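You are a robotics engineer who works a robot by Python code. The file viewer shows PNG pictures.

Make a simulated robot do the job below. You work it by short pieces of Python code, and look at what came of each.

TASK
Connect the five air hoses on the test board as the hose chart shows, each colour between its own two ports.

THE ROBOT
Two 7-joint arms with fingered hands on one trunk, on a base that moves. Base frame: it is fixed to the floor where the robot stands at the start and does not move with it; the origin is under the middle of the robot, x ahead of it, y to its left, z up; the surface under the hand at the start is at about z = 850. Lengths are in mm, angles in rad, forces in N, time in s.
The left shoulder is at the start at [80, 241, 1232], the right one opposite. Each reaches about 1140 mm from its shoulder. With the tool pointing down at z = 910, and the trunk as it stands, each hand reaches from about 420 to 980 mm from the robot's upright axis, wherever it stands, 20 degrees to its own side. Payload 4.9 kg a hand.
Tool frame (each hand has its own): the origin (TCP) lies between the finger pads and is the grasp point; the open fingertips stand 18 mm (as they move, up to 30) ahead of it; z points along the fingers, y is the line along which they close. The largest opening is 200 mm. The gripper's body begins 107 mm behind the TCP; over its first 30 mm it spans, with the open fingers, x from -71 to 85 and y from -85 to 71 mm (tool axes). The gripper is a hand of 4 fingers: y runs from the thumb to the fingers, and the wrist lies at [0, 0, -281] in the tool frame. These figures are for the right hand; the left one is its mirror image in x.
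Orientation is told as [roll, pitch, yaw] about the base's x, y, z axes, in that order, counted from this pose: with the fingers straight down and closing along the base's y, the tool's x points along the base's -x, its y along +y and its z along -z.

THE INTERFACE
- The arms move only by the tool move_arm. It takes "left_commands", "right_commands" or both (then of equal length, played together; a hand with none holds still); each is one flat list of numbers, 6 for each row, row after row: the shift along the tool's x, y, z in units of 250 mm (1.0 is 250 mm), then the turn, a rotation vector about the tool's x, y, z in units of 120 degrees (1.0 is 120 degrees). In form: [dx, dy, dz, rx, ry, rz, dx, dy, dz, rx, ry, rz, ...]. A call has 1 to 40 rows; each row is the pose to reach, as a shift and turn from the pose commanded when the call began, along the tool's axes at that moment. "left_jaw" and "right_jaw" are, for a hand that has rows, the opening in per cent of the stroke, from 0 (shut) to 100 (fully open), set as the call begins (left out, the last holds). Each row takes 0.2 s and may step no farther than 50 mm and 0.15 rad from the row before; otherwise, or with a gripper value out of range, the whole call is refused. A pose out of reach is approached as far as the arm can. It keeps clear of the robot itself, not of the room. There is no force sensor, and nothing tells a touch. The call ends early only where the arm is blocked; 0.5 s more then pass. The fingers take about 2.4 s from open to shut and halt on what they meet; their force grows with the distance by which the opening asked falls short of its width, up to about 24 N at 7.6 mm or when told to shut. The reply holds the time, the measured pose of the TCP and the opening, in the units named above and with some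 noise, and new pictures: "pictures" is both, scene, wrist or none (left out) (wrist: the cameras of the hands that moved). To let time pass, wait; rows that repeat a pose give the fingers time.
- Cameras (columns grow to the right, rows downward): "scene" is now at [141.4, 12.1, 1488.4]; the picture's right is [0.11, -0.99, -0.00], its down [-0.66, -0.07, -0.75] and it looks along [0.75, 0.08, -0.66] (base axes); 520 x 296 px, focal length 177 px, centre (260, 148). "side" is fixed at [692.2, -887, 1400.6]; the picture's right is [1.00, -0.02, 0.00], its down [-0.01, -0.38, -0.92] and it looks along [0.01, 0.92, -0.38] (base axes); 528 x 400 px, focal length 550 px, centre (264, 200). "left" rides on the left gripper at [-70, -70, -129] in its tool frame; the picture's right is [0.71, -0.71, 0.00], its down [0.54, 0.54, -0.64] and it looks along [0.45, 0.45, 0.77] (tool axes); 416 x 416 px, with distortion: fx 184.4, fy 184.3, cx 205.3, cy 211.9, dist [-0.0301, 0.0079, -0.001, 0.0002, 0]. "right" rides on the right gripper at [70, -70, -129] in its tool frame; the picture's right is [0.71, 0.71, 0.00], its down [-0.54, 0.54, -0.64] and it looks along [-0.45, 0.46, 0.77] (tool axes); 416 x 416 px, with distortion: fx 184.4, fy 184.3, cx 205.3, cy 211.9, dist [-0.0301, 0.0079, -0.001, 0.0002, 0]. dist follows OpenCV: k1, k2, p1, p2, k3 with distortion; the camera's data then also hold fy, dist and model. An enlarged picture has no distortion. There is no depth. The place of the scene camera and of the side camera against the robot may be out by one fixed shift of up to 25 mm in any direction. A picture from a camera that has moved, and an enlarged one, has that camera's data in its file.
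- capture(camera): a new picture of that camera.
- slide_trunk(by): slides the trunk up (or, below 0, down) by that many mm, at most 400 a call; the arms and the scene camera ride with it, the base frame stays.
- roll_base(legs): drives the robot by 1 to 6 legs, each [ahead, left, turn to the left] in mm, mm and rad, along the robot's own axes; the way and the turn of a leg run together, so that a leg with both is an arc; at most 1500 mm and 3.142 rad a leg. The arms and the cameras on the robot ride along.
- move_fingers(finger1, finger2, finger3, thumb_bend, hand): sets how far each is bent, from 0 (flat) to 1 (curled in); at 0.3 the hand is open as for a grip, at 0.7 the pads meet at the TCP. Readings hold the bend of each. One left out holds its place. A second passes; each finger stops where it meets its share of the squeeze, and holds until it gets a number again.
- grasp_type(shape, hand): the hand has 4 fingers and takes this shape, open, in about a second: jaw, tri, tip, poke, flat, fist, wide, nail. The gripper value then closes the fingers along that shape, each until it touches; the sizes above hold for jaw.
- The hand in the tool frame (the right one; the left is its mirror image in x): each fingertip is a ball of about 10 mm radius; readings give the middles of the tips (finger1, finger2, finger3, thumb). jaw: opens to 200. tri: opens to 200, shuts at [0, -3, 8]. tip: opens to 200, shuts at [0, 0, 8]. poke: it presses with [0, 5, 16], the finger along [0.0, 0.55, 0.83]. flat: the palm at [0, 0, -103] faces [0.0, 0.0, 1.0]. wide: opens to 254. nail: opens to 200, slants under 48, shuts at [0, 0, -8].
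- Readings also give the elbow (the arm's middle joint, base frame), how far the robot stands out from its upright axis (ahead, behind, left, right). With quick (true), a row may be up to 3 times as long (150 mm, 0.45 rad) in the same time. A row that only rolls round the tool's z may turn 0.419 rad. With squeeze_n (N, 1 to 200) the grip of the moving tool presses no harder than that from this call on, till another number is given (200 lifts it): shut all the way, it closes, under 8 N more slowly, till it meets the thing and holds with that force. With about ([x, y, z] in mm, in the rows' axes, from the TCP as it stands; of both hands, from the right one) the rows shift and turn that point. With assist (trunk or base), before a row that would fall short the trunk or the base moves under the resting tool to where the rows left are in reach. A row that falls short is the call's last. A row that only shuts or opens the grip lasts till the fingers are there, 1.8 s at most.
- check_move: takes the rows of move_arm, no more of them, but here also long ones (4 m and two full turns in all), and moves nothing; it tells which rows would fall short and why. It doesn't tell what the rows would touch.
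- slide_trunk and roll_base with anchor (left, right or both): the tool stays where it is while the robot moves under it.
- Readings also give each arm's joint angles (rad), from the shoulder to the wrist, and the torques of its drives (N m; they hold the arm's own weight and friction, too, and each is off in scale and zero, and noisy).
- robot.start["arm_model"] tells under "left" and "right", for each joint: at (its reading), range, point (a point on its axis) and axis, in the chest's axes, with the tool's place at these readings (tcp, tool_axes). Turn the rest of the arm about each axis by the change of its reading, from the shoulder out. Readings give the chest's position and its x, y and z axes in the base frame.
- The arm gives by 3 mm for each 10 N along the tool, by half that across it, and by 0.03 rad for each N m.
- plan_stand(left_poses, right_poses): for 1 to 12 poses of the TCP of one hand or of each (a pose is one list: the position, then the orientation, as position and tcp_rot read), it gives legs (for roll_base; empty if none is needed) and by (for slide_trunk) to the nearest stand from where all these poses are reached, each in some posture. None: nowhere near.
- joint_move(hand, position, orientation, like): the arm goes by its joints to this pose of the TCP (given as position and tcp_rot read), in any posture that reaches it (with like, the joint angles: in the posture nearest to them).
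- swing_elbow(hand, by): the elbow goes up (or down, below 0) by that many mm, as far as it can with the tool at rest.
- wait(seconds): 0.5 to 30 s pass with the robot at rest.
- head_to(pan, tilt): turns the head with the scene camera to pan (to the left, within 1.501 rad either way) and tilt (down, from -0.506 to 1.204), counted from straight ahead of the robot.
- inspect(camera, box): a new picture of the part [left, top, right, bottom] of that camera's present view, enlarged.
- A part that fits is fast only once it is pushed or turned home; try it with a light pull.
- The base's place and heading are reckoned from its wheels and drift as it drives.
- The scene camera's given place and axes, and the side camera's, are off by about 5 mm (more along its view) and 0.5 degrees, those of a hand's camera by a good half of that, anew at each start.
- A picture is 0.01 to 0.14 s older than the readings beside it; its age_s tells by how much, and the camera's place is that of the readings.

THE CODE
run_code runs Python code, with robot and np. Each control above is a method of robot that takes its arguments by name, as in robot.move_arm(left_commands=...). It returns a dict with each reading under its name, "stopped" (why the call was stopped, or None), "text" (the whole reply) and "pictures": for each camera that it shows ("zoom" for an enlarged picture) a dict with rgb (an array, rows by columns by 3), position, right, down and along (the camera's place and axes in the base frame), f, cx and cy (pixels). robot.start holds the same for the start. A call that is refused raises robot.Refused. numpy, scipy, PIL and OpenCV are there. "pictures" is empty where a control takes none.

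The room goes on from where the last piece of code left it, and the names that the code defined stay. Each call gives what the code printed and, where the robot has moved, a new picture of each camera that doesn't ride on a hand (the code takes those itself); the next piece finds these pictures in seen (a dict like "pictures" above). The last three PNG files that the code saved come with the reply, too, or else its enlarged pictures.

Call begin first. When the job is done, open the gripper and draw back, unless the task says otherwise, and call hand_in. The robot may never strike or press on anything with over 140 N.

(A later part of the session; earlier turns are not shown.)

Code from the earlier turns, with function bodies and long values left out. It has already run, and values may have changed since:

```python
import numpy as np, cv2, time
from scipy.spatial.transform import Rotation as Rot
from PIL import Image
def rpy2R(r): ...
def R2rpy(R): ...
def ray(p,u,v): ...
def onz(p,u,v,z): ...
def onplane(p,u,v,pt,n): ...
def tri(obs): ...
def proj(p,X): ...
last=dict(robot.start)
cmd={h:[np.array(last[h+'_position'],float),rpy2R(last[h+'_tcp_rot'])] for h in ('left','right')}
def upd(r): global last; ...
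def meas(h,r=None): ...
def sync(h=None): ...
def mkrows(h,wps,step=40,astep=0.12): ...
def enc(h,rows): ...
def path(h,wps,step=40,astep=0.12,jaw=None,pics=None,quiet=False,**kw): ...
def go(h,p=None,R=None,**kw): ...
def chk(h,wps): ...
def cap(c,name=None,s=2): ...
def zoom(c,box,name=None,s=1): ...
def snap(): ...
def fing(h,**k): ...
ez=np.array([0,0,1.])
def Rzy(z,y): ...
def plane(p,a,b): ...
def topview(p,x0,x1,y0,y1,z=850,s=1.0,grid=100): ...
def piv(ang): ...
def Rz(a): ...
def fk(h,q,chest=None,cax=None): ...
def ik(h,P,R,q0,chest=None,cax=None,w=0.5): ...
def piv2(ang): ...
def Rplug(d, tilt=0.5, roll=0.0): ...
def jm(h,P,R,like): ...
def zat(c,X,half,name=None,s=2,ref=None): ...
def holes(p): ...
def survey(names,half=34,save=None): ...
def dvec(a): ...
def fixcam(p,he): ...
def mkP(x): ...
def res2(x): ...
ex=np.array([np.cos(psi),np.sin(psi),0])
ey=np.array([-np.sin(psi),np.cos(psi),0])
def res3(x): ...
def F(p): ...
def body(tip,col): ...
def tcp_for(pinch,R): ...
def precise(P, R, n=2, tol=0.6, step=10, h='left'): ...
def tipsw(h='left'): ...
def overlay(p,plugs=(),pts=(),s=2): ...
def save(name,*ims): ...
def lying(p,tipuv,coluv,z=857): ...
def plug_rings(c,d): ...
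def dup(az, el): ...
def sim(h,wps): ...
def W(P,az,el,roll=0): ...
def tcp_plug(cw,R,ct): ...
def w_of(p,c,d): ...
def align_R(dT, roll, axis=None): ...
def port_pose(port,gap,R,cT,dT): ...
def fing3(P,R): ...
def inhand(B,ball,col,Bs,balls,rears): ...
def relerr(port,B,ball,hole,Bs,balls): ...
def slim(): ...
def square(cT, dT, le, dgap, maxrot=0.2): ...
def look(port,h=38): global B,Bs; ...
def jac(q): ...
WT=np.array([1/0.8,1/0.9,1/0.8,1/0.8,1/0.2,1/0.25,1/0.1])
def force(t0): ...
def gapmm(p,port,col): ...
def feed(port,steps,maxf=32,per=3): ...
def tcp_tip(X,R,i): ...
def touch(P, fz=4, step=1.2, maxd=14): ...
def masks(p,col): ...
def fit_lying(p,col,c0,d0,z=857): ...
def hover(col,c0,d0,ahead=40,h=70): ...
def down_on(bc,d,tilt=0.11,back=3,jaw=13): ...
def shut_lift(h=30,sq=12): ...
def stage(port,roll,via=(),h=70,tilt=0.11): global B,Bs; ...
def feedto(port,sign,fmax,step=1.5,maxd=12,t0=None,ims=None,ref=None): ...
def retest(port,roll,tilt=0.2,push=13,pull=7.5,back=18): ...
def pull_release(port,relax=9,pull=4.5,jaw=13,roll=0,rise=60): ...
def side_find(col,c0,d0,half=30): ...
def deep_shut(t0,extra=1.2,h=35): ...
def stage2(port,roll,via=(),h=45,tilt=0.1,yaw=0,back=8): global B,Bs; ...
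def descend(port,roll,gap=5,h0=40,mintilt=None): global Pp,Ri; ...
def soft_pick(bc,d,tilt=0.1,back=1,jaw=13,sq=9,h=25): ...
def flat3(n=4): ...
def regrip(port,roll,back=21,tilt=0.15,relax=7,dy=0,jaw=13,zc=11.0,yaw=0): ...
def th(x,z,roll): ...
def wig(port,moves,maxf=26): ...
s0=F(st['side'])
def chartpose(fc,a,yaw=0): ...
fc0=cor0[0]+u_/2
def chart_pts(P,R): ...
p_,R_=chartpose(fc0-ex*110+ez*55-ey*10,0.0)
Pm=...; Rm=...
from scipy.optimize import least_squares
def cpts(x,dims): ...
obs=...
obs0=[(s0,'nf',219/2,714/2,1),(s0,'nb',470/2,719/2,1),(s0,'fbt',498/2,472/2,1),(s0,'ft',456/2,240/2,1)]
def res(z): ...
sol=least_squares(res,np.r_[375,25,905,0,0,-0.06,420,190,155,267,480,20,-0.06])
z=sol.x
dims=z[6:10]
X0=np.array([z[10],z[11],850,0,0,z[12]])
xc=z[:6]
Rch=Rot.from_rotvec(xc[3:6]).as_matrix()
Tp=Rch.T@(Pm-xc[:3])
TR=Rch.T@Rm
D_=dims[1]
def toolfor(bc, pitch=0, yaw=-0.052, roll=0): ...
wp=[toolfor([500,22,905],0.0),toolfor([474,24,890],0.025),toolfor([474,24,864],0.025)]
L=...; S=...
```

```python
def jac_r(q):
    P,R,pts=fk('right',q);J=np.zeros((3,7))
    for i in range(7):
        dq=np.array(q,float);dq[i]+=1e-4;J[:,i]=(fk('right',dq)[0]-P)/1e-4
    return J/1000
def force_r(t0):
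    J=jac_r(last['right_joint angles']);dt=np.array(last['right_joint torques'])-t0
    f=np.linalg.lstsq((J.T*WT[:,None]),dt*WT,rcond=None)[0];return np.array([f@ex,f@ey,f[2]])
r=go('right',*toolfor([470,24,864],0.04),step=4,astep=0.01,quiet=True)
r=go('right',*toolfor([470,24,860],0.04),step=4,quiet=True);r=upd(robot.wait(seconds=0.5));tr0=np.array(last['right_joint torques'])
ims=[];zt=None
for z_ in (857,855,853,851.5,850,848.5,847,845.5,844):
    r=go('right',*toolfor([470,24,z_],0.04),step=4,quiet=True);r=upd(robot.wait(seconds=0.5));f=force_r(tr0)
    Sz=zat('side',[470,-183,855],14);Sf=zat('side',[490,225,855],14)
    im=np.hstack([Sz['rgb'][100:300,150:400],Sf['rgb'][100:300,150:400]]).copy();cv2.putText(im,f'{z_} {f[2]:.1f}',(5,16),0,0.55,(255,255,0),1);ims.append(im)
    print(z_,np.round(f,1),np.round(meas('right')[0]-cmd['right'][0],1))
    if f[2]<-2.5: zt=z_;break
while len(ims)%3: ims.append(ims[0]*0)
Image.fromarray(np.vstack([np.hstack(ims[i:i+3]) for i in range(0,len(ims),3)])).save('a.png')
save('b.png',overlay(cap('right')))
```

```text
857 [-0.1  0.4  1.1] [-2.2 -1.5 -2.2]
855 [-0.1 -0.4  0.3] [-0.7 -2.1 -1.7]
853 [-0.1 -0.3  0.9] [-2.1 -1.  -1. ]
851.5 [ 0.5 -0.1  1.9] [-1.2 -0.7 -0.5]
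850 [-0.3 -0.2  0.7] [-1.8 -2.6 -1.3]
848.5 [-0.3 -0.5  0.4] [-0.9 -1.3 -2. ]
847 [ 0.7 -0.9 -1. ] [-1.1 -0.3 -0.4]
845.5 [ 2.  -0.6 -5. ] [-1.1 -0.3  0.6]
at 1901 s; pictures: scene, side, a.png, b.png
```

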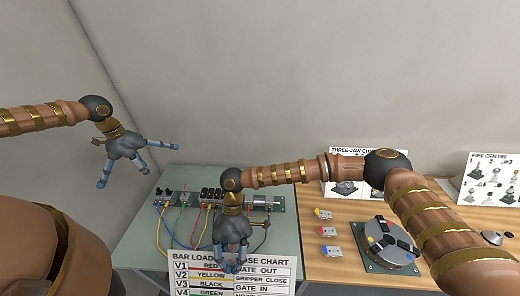

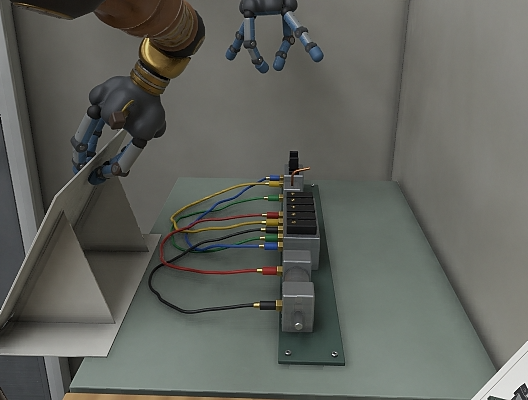

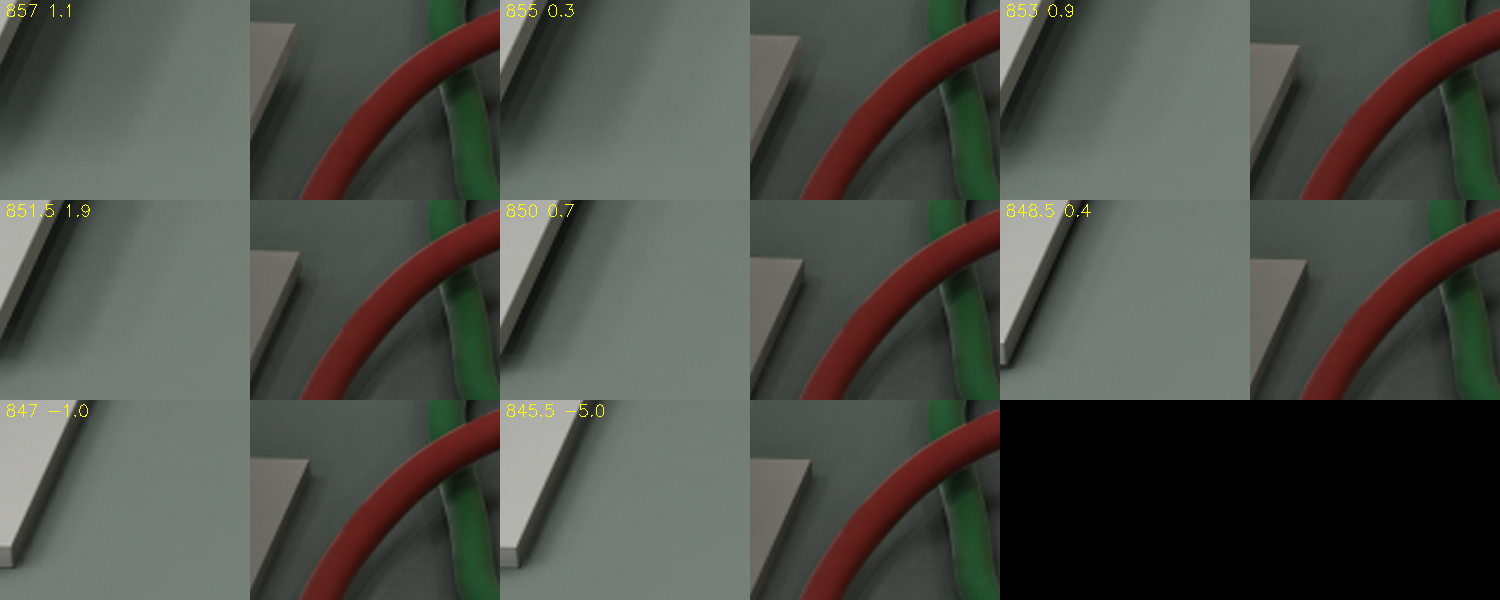

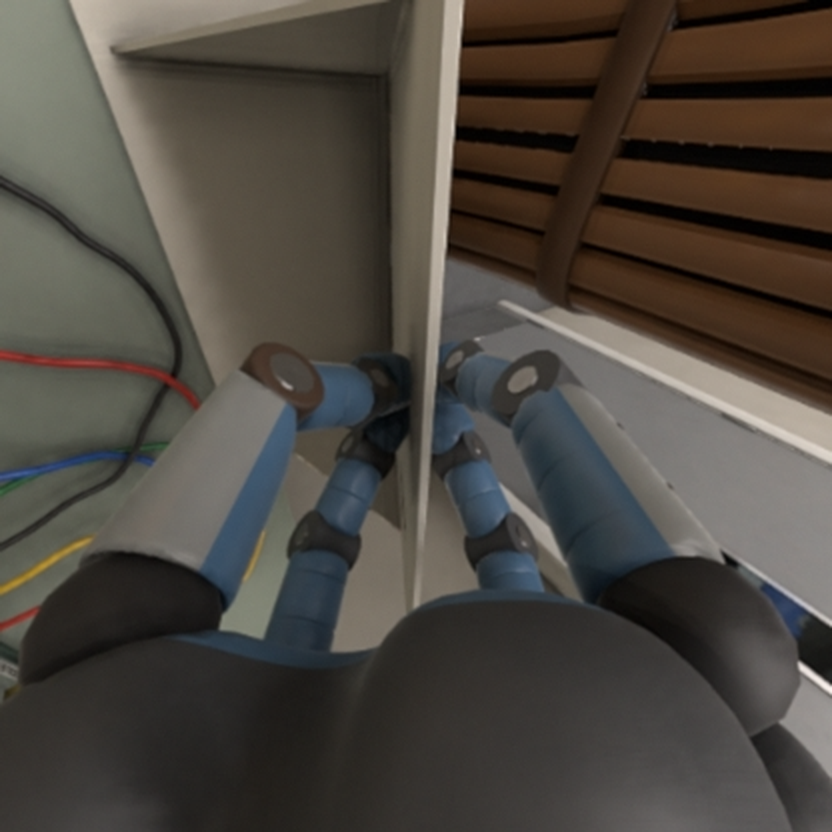

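```python
zc_=849.3;RO=0.005
def bcat(x,z): return [x,24-(x-470)*0.075,z]
r=go('right',*toolfor(bcat(470,zc_),0.04,roll=RO),step=3,astep=0.005,quiet=True);r=upd(robot.wait(seconds=0.5));print(np.round(force_r(tr0),1))
def slide(xs,pitch=0.04):
    global zc_
    ims=[]
    for x in xs:
        r=go('right',*toolfor(bcat(x,zc_),pitch,roll=RO),step=3,astep=0.005,quiet=True);r=upd(robot.wait(seconds=0.5));f=force_r(tr0)
        print(x,zc_,np.round(f,1),np.round(meas('right')[0]-cmd['right'][0],1),r['right_fingertips'][0],r['right_fingertips'][3])
        Sz=zoom('side',[90,165,330,365]);im=Sz['rgb'].copy();cv2.putText(im,f'{x}',(5,16),0,0.55,(255,255,0),1);ims.append(im)
        if np.linalg.norm(f)>9: print('stop');break
    while len(ims)%3: ims.append(ims[0]*0)
    Image.fromarray(np.vstack([np.hstack(ims[i:i+3]) for i in range(0,len(ims),3)])).save('a.png')
    save('b.png',overlay(zat('left',[600,220,860],110)),overlay(cap('right')))
slide([480,492,504,516,528,540])
```

```text
[-0.2 -0.3  0.6]
480 849.3 [-0.  -0.5  1. ] [-0.5 -1.2 -2.1] [12.9, 0.6, 7.9] [-0.1, -10.0, 4.9]
492 849.3 [ 0.8 -0.3  1.7] [-2.4  0.3 -1.5] [12.9, 0.6, 7.9] [-0.1, -10.0, 4.9]
504 849.3 [ 1.7 -0.5  2.6] [-2.2 -0.  -2. ] [12.9, 0.6, 7.9] [-0.1, -10.0, 4.9]
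516 849.3 [ 2.  -0.2  2.1] [-1.6 -0.9 -1.2] [12.9, 0.6, 7.9] [-0.1, -10.0, 4.9]
528 849.3 [ 2.  -0.6  1.1] [-1.6 -1.6 -1.1] [12.5, 0.0, 8.2] [0.2, -10.0, 4.9]
540 849.3 [ 2.4 -1.3  2.7] [-2.6 -0.8 -1.5] [12.5, 0.0, 8.2] [0.2, -10.0, 4.9]
at 1914 s; pictures: scene, side, a.png, b.png
```

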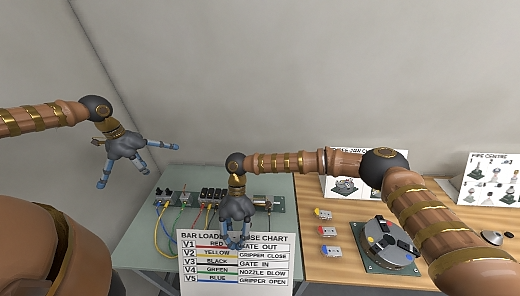

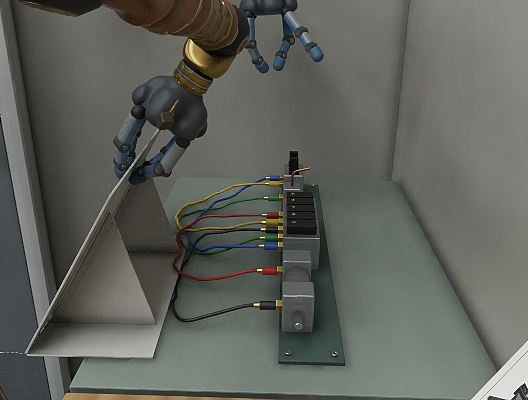

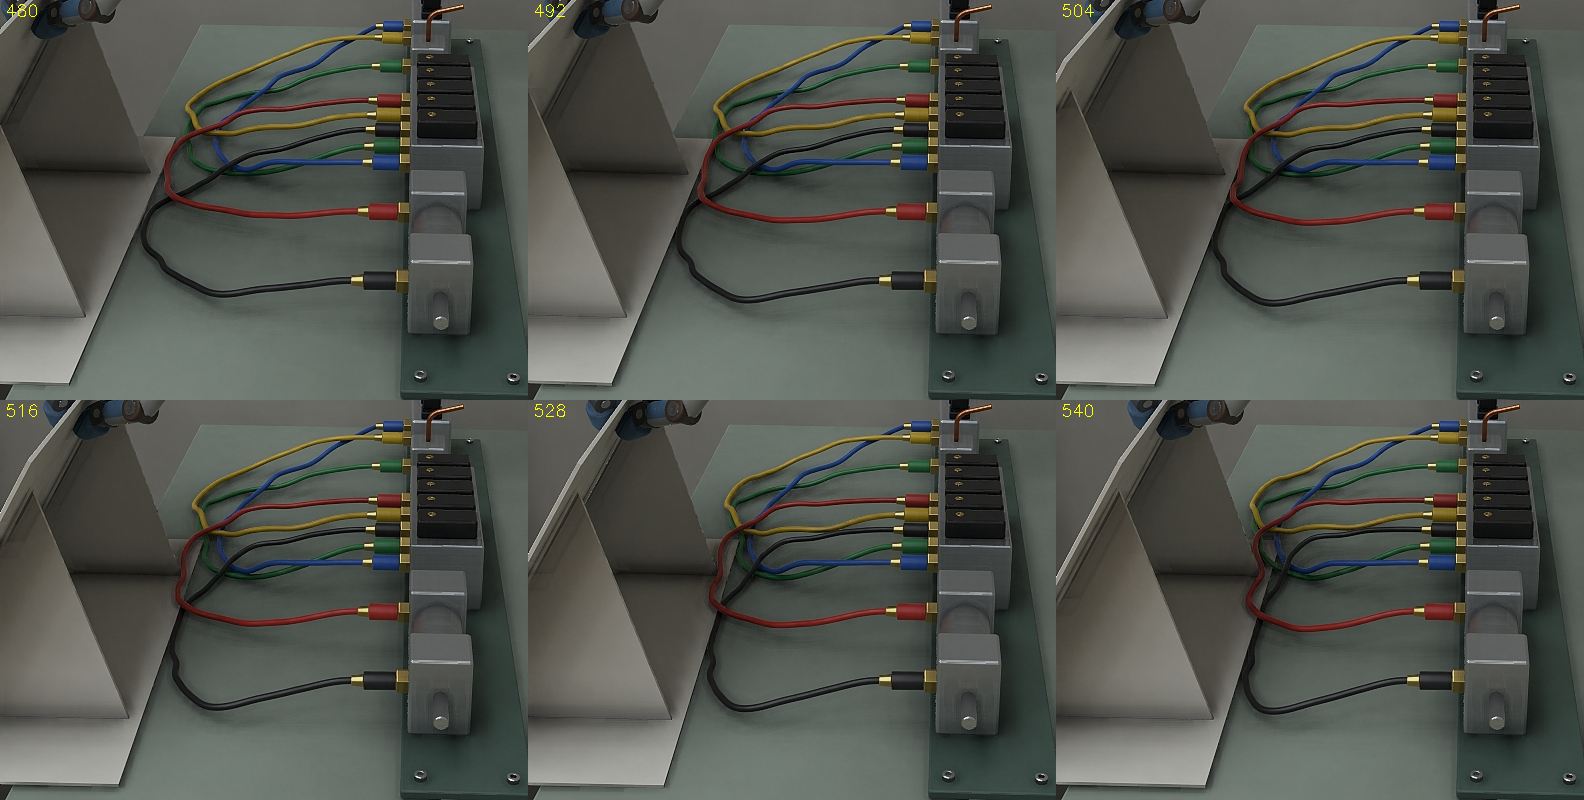

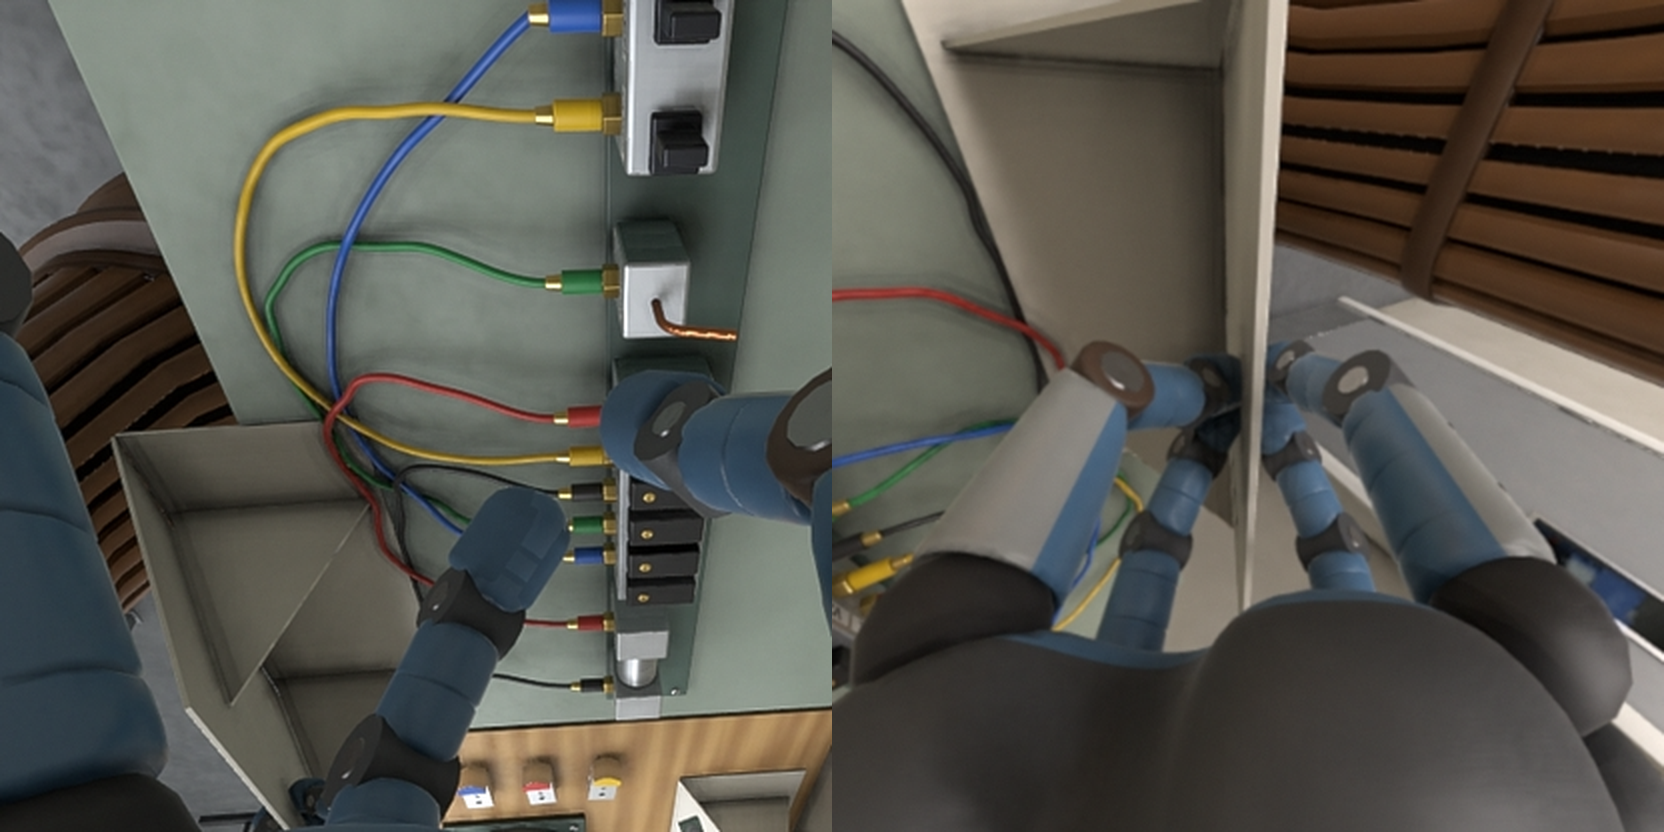

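```python
slide([552,564,576,588,600,610])
```

```text
552 849.3 [ 2.9 -1.2  2.2] [-2.2 -1.3 -1.8] [12.5, 0.0, 8.2] [-0.5, -10.1, 4.1]
564 849.3 [ 3.2 -1.2  0.8] [-2.8 -0.4 -0.8] [12.5, 0.0, 8.2] [-0.5, -10.1, 4.1]
576 849.3 [ 5.8 -0.  -5.7] [-2.4  0.6  1.3] [12.5, 0.0, 8.2] [-0.5, -10.1, 4.1]
588 849.3 [  6.8  -2.8 -10.4] [-2.  -0.   2.9] [12.3, 1.2, 8.3] [-0.5, -10.1, 4.1]
stop
at 1922 s; pictures: scene, side, a.png, b.png
```

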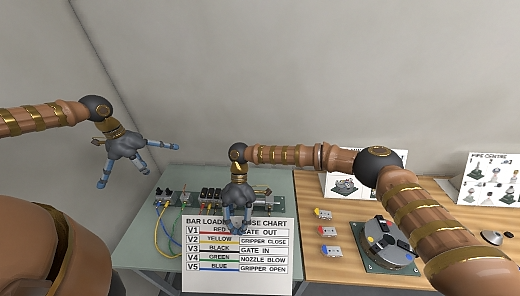

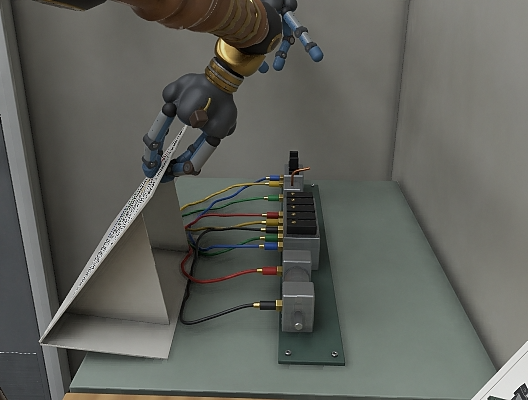

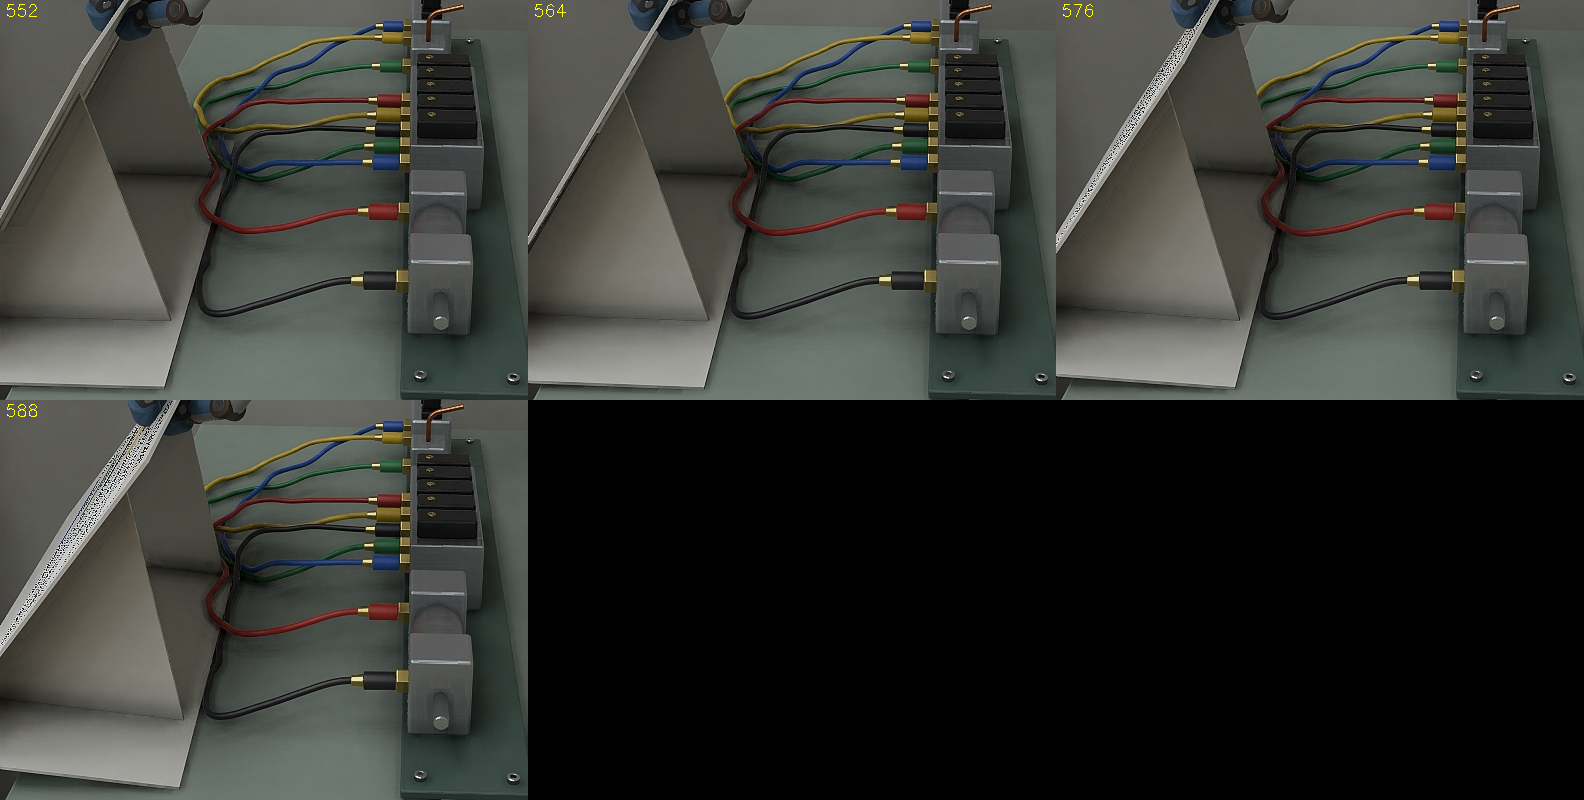

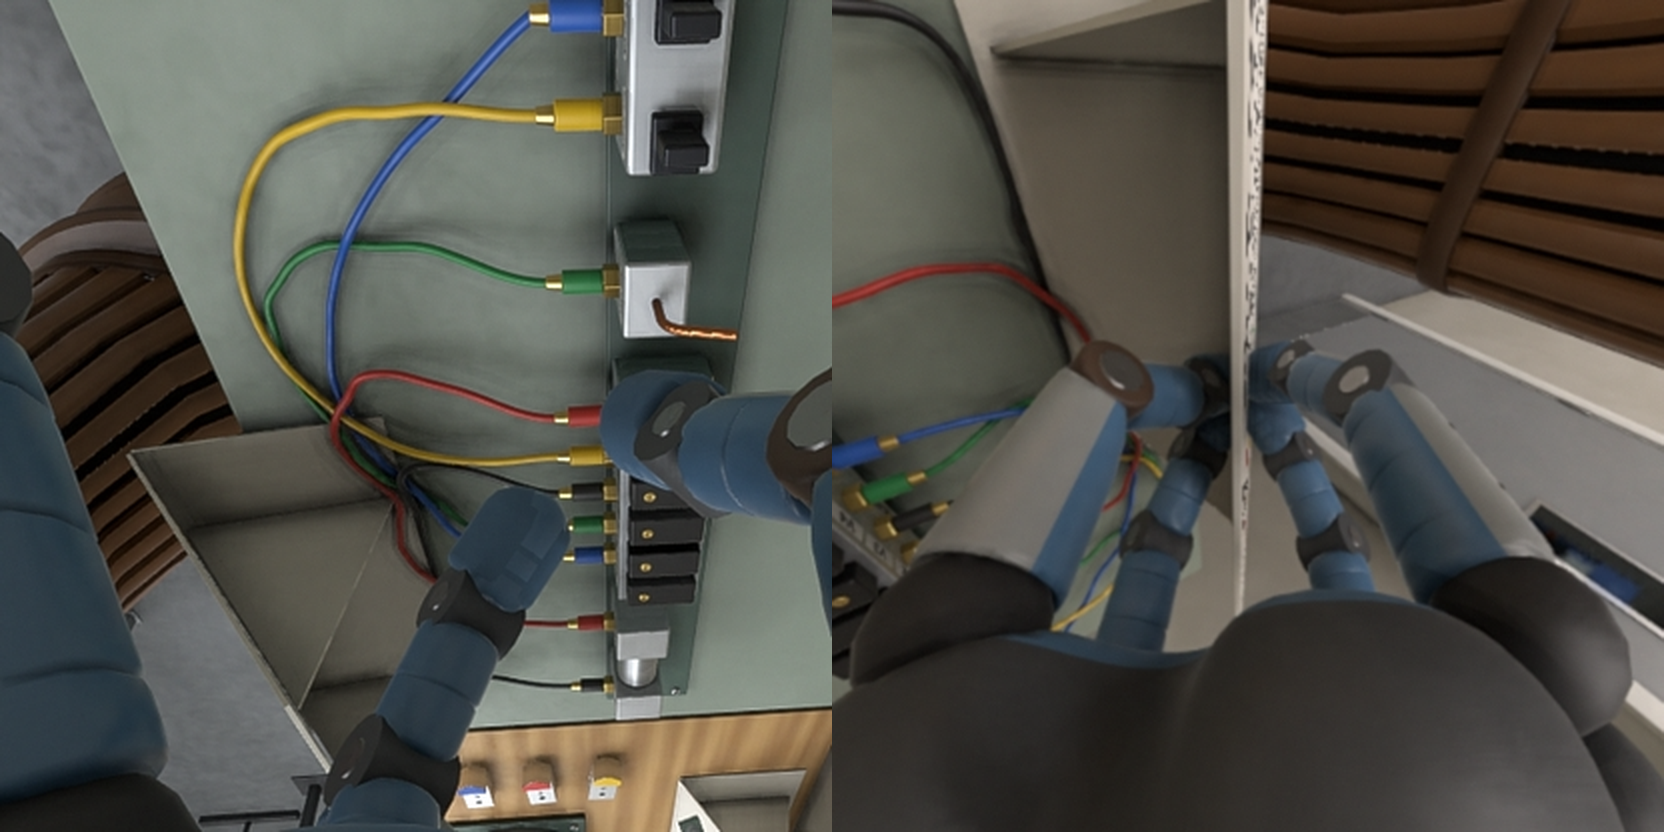

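```python
r=go('right',*toolfor(bcat(570,850),0.04,roll=RO),step=3,astep=0.005,quiet=True);r=upd(robot.wait(seconds=0.5));print(np.round(force_r(tr0),1))
zc_=852
r=go('right',*toolfor(bcat(570,zc_),0.03,roll=RO),step=2,astep=0.004,quiet=True);r=upd(robot.wait(seconds=0.5));print(np.round(force_r(tr0),1))
slide([570,580,590,600],pitch=0.03)
```

```text
[ 3.7 -1.9 -1.1]
[ 3.9 -1.3  4.3]
570 852 [ 3.4 -0.9  4.3] [-1.9  0.  -1.3] [11.4, 0.1, 7.4] [0.2, -9.9, 3.9]
580 852 [ 5.4 -2.   1.7] [-1.6 -1.3 -1. ] [11.4, 0.1, 7.4] [0.2, -9.9, 3.9]
590 852 [ 5.5 -1.4 -2.6] [-2.6 -1.   0.6] [11.4, 0.1, 7.4] [0.7, -10.3, 5.1]
600 852 [ 6.1 -2.1 -7.9] [-0.3 -0.4  1.9] [12.3, 1.8, 7.5] [-0.6, -10.4, 3.9]
stop
at 1933 s; pictures: scene, side, a.png, b.png
```

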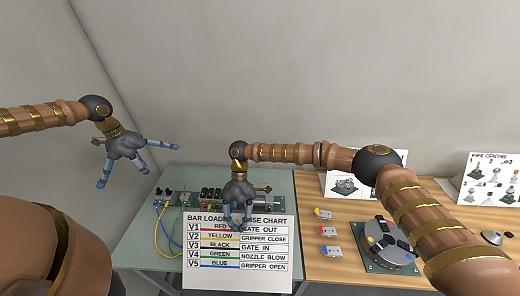

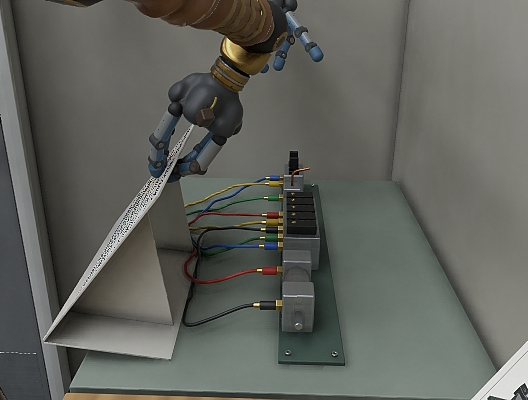

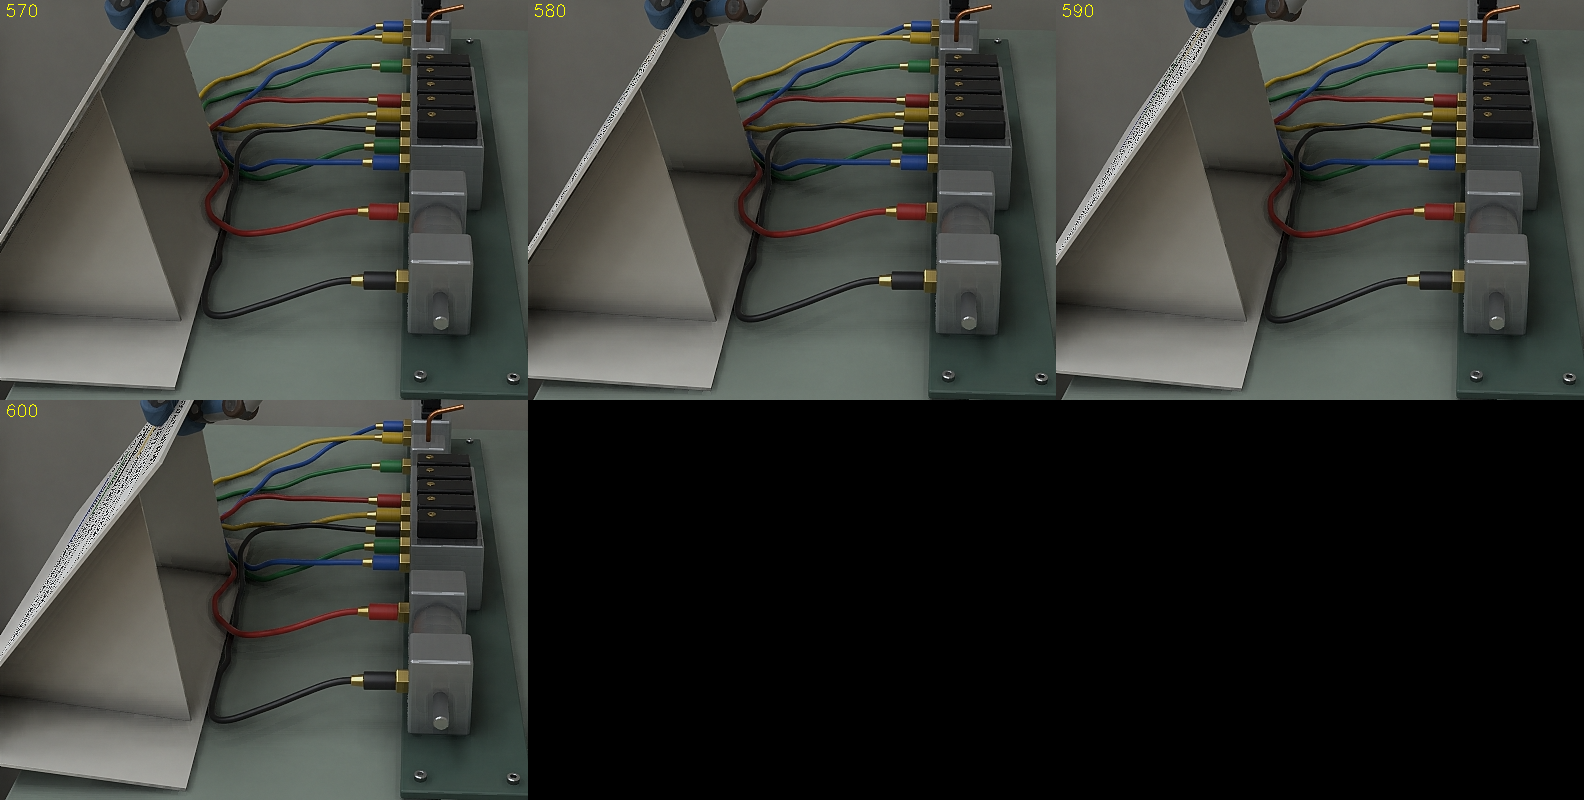

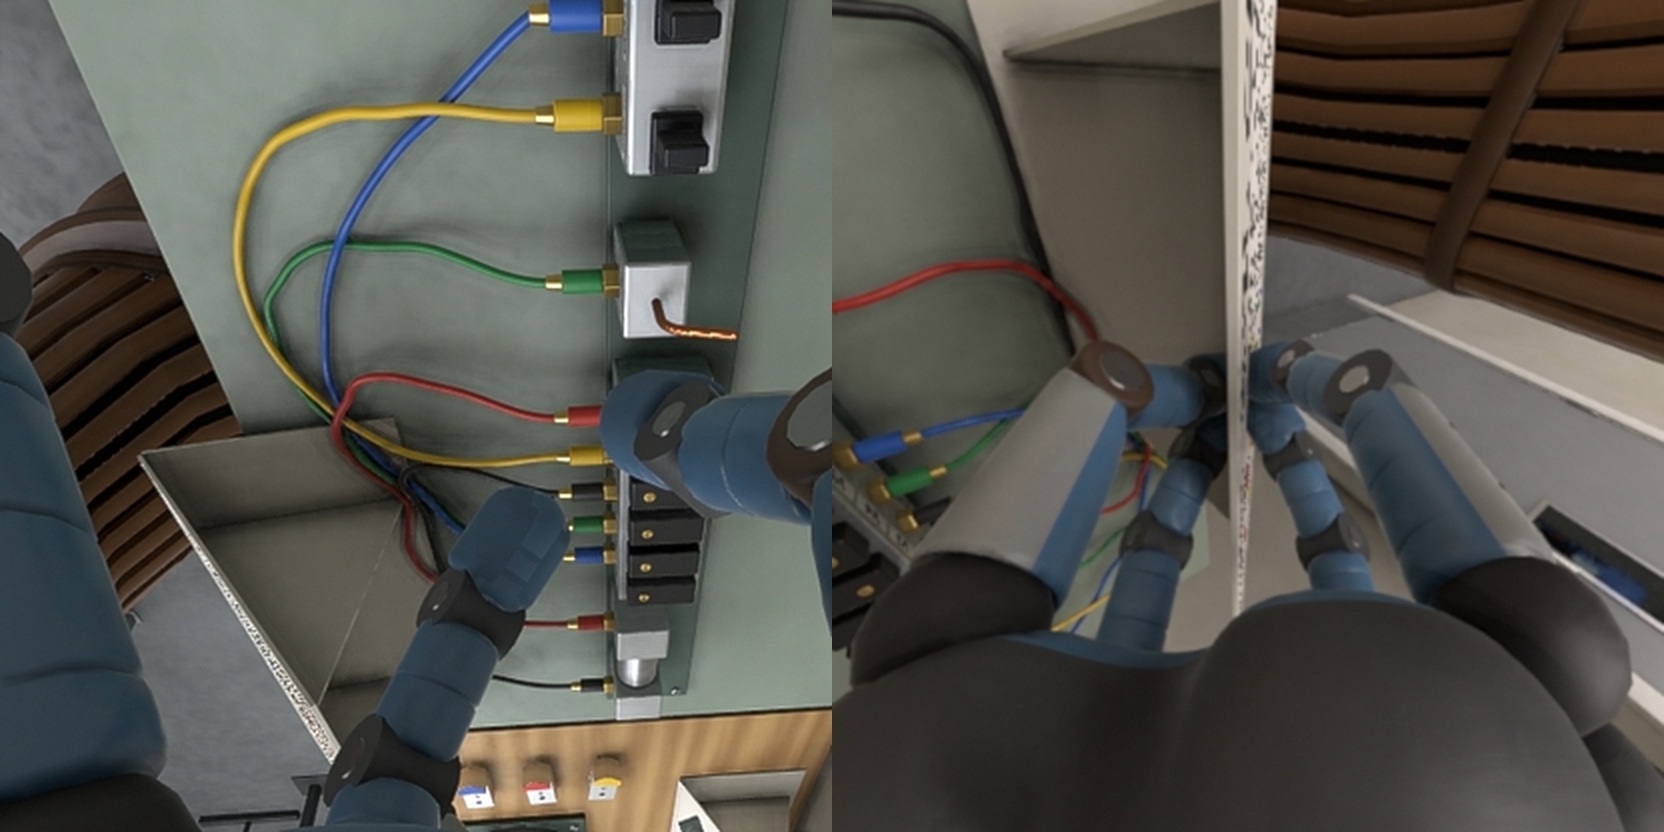

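```python
def fr_avg(n=2):
    fs=[]
    for i in range(n):
        r=upd(robot.wait(seconds=0.5));fs.append(force_r(tr0))
    return np.mean(fs,0)
r=go('right',*toolfor(bcat(582,853),0.03,roll=RO),step=3,astep=0.005,quiet=True)
zc_=854;xc_=582
r=go('right',*toolfor(bcat(xc_,zc_),0.025,roll=RO),step=2,astep=0.005,quiet=True);fb=fr_avg(3);print(np.round(fb,1))
def slide2(xend,pitch=0.025,every=3):
    global zc_,xc_,fb
    ims=[];k=0
    while xc_<xend and k<40:
        xc_=min(xend,xc_+4);k+=1
        r=go('right',*toolfor(bcat(xc_,zc_),pitch,roll=RO),step=2,astep=0.005,quiet=True);f=fr_avg();msg=''
        j=0
        while f[2]<fb[2]-1.6 and j<3:
            zc_+=0.8;j+=1;msg+=f' [{f[2]:.1f} up]'
            r=go('right',*toolfor(bcat(xc_,zc_),pitch,roll=RO),step=2,quiet=True);f=fr_avg()
        fb=np.where(f>fb,0.5*f+0.5*fb,0.15*f+0.85*fb)
        print(xc_,round(zc_,1),np.round(f,1),msg)
        if k%every==0 or xc_>=xend:
            Sz=zoom('side',[70,165,330,375]);im=Sz['rgb'].copy();cv2.putText(im,f'{xc_}',(5,16),0,0.55,(255,255,0),1);ims.append(im)
        if j==3 or zc_>861: print('stop');break
    while len(ims)%3: ims.append(ims[0]*0)
    if ims: Image.fromarray(np.vstack([np.hstack(ims[i:i+3]) for i in range(0,len(ims),3)])).save('a.png')
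    save('b.png',overlay(zat('left',[600,220,860],110)),overlay(cap('right')))
slide2(618)
```

```text
[ 3.1 -1.6  4.2]
586 854 [ 3.7 -1.7  4.6] 
590 854 [ 3.7 -1.5  4.1] 
594 854 [ 4.7 -1.3  4.5] 
598 854 [ 3.9 -1.3  3.7] 
602 854 [ 4.9 -1.7  4.2] 
606 854.8 [ 4.2 -1.5  5.3]  [1.6 up]
610 854.8 [ 5.  -1.8  3.6] 
614 855.6 [ 4.7 -1.5  4.3]  [2.1 up]
618 855.6 [ 4.9 -1.8  4.8]
at 1960 s; pictures: scene, side, a.png, b.png
```

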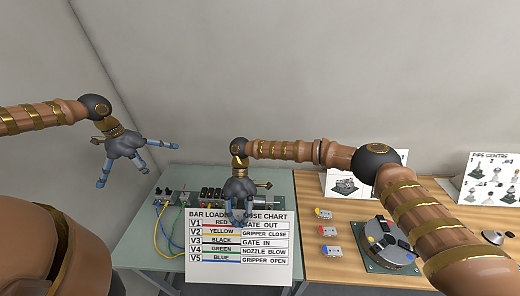

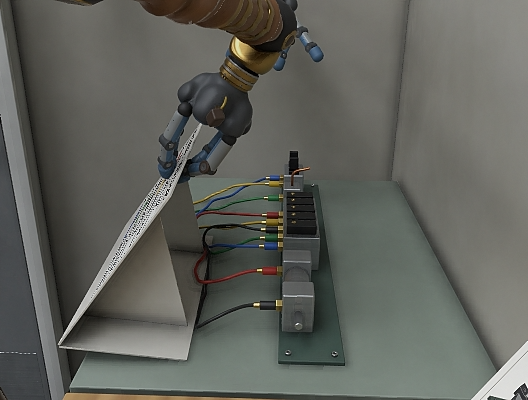

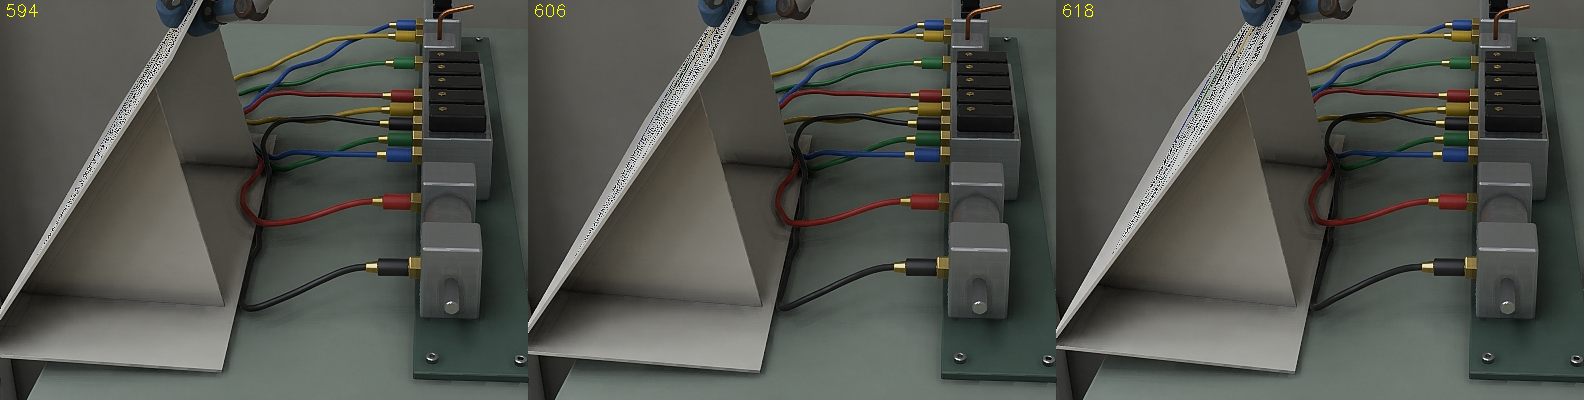

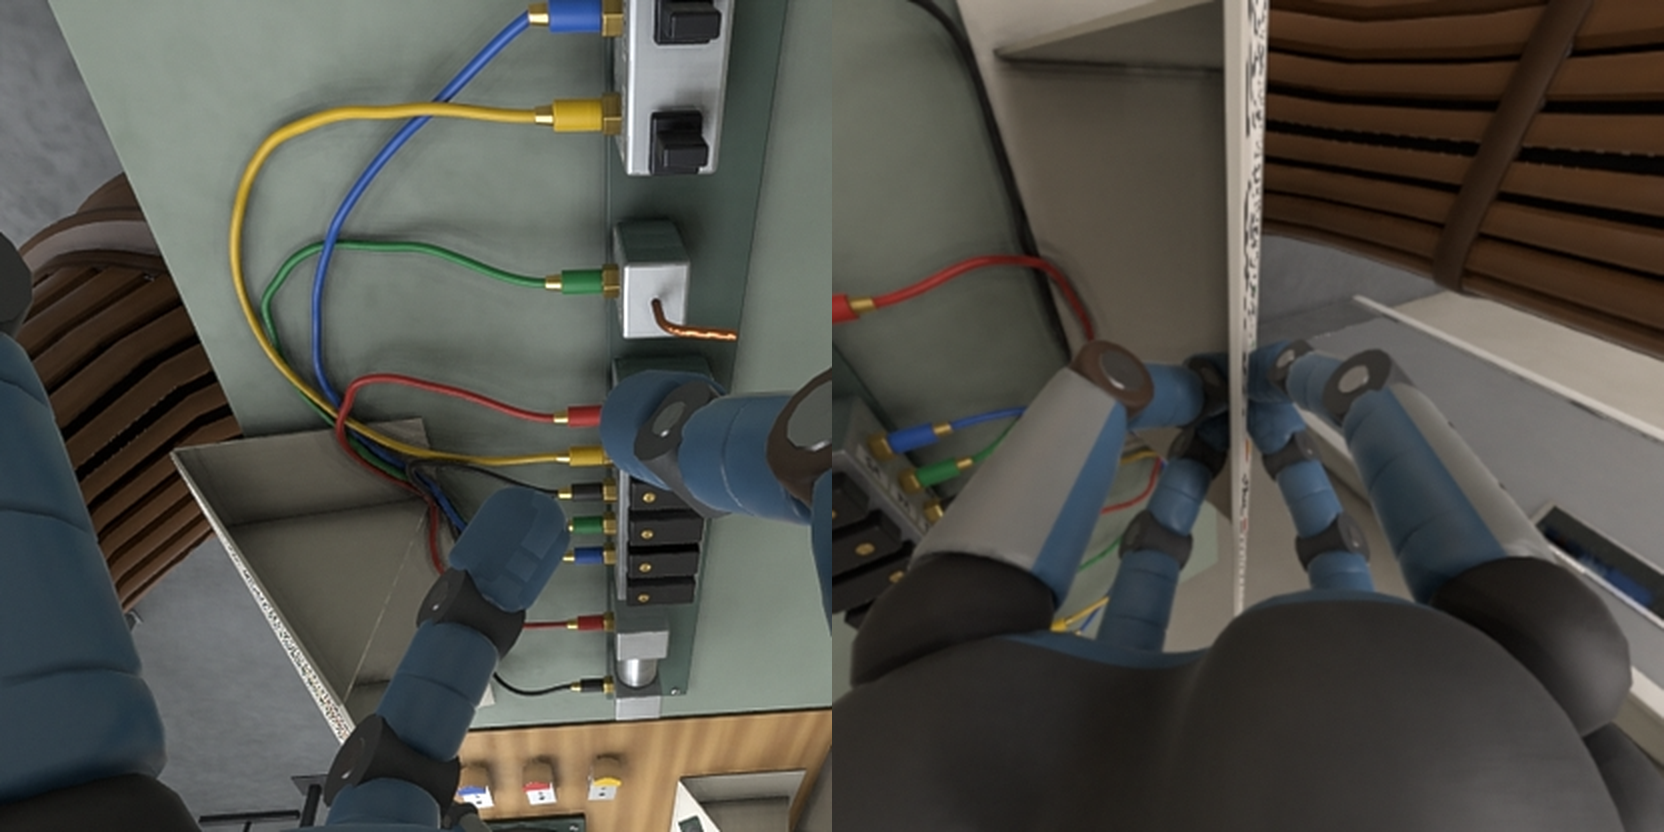

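```python
slide2(654)
S=zoom('side',[40,150,330,380]);save('c.png',overlay(S,[],list(cpts(X0,dims).values()),s=3))
```

```text
622 856.4 [ 4.9 -2.2  4. ]  [2.4 up]
626 856.4 [ 4.8 -2.   5.4] 
630 856.4 [ 5.5 -1.2  3.5] 
634 856.4 [ 6.2 -1.4  5.4] 
638 856.4 [ 6.4 -2.   3.8] 
642 858.0 [ 5.6 -2.1  6.2]  [3.1 up] [3.0 up]
646 858.0 [ 6.  -1.9  7. ] 
650 858.0 [ 6.6 -1.5  5.5] 
654 858.0 [ 5.5 -2.2  6.2]
at 1984 s; pictures: scene, side, a.png, b.png, c.png
```

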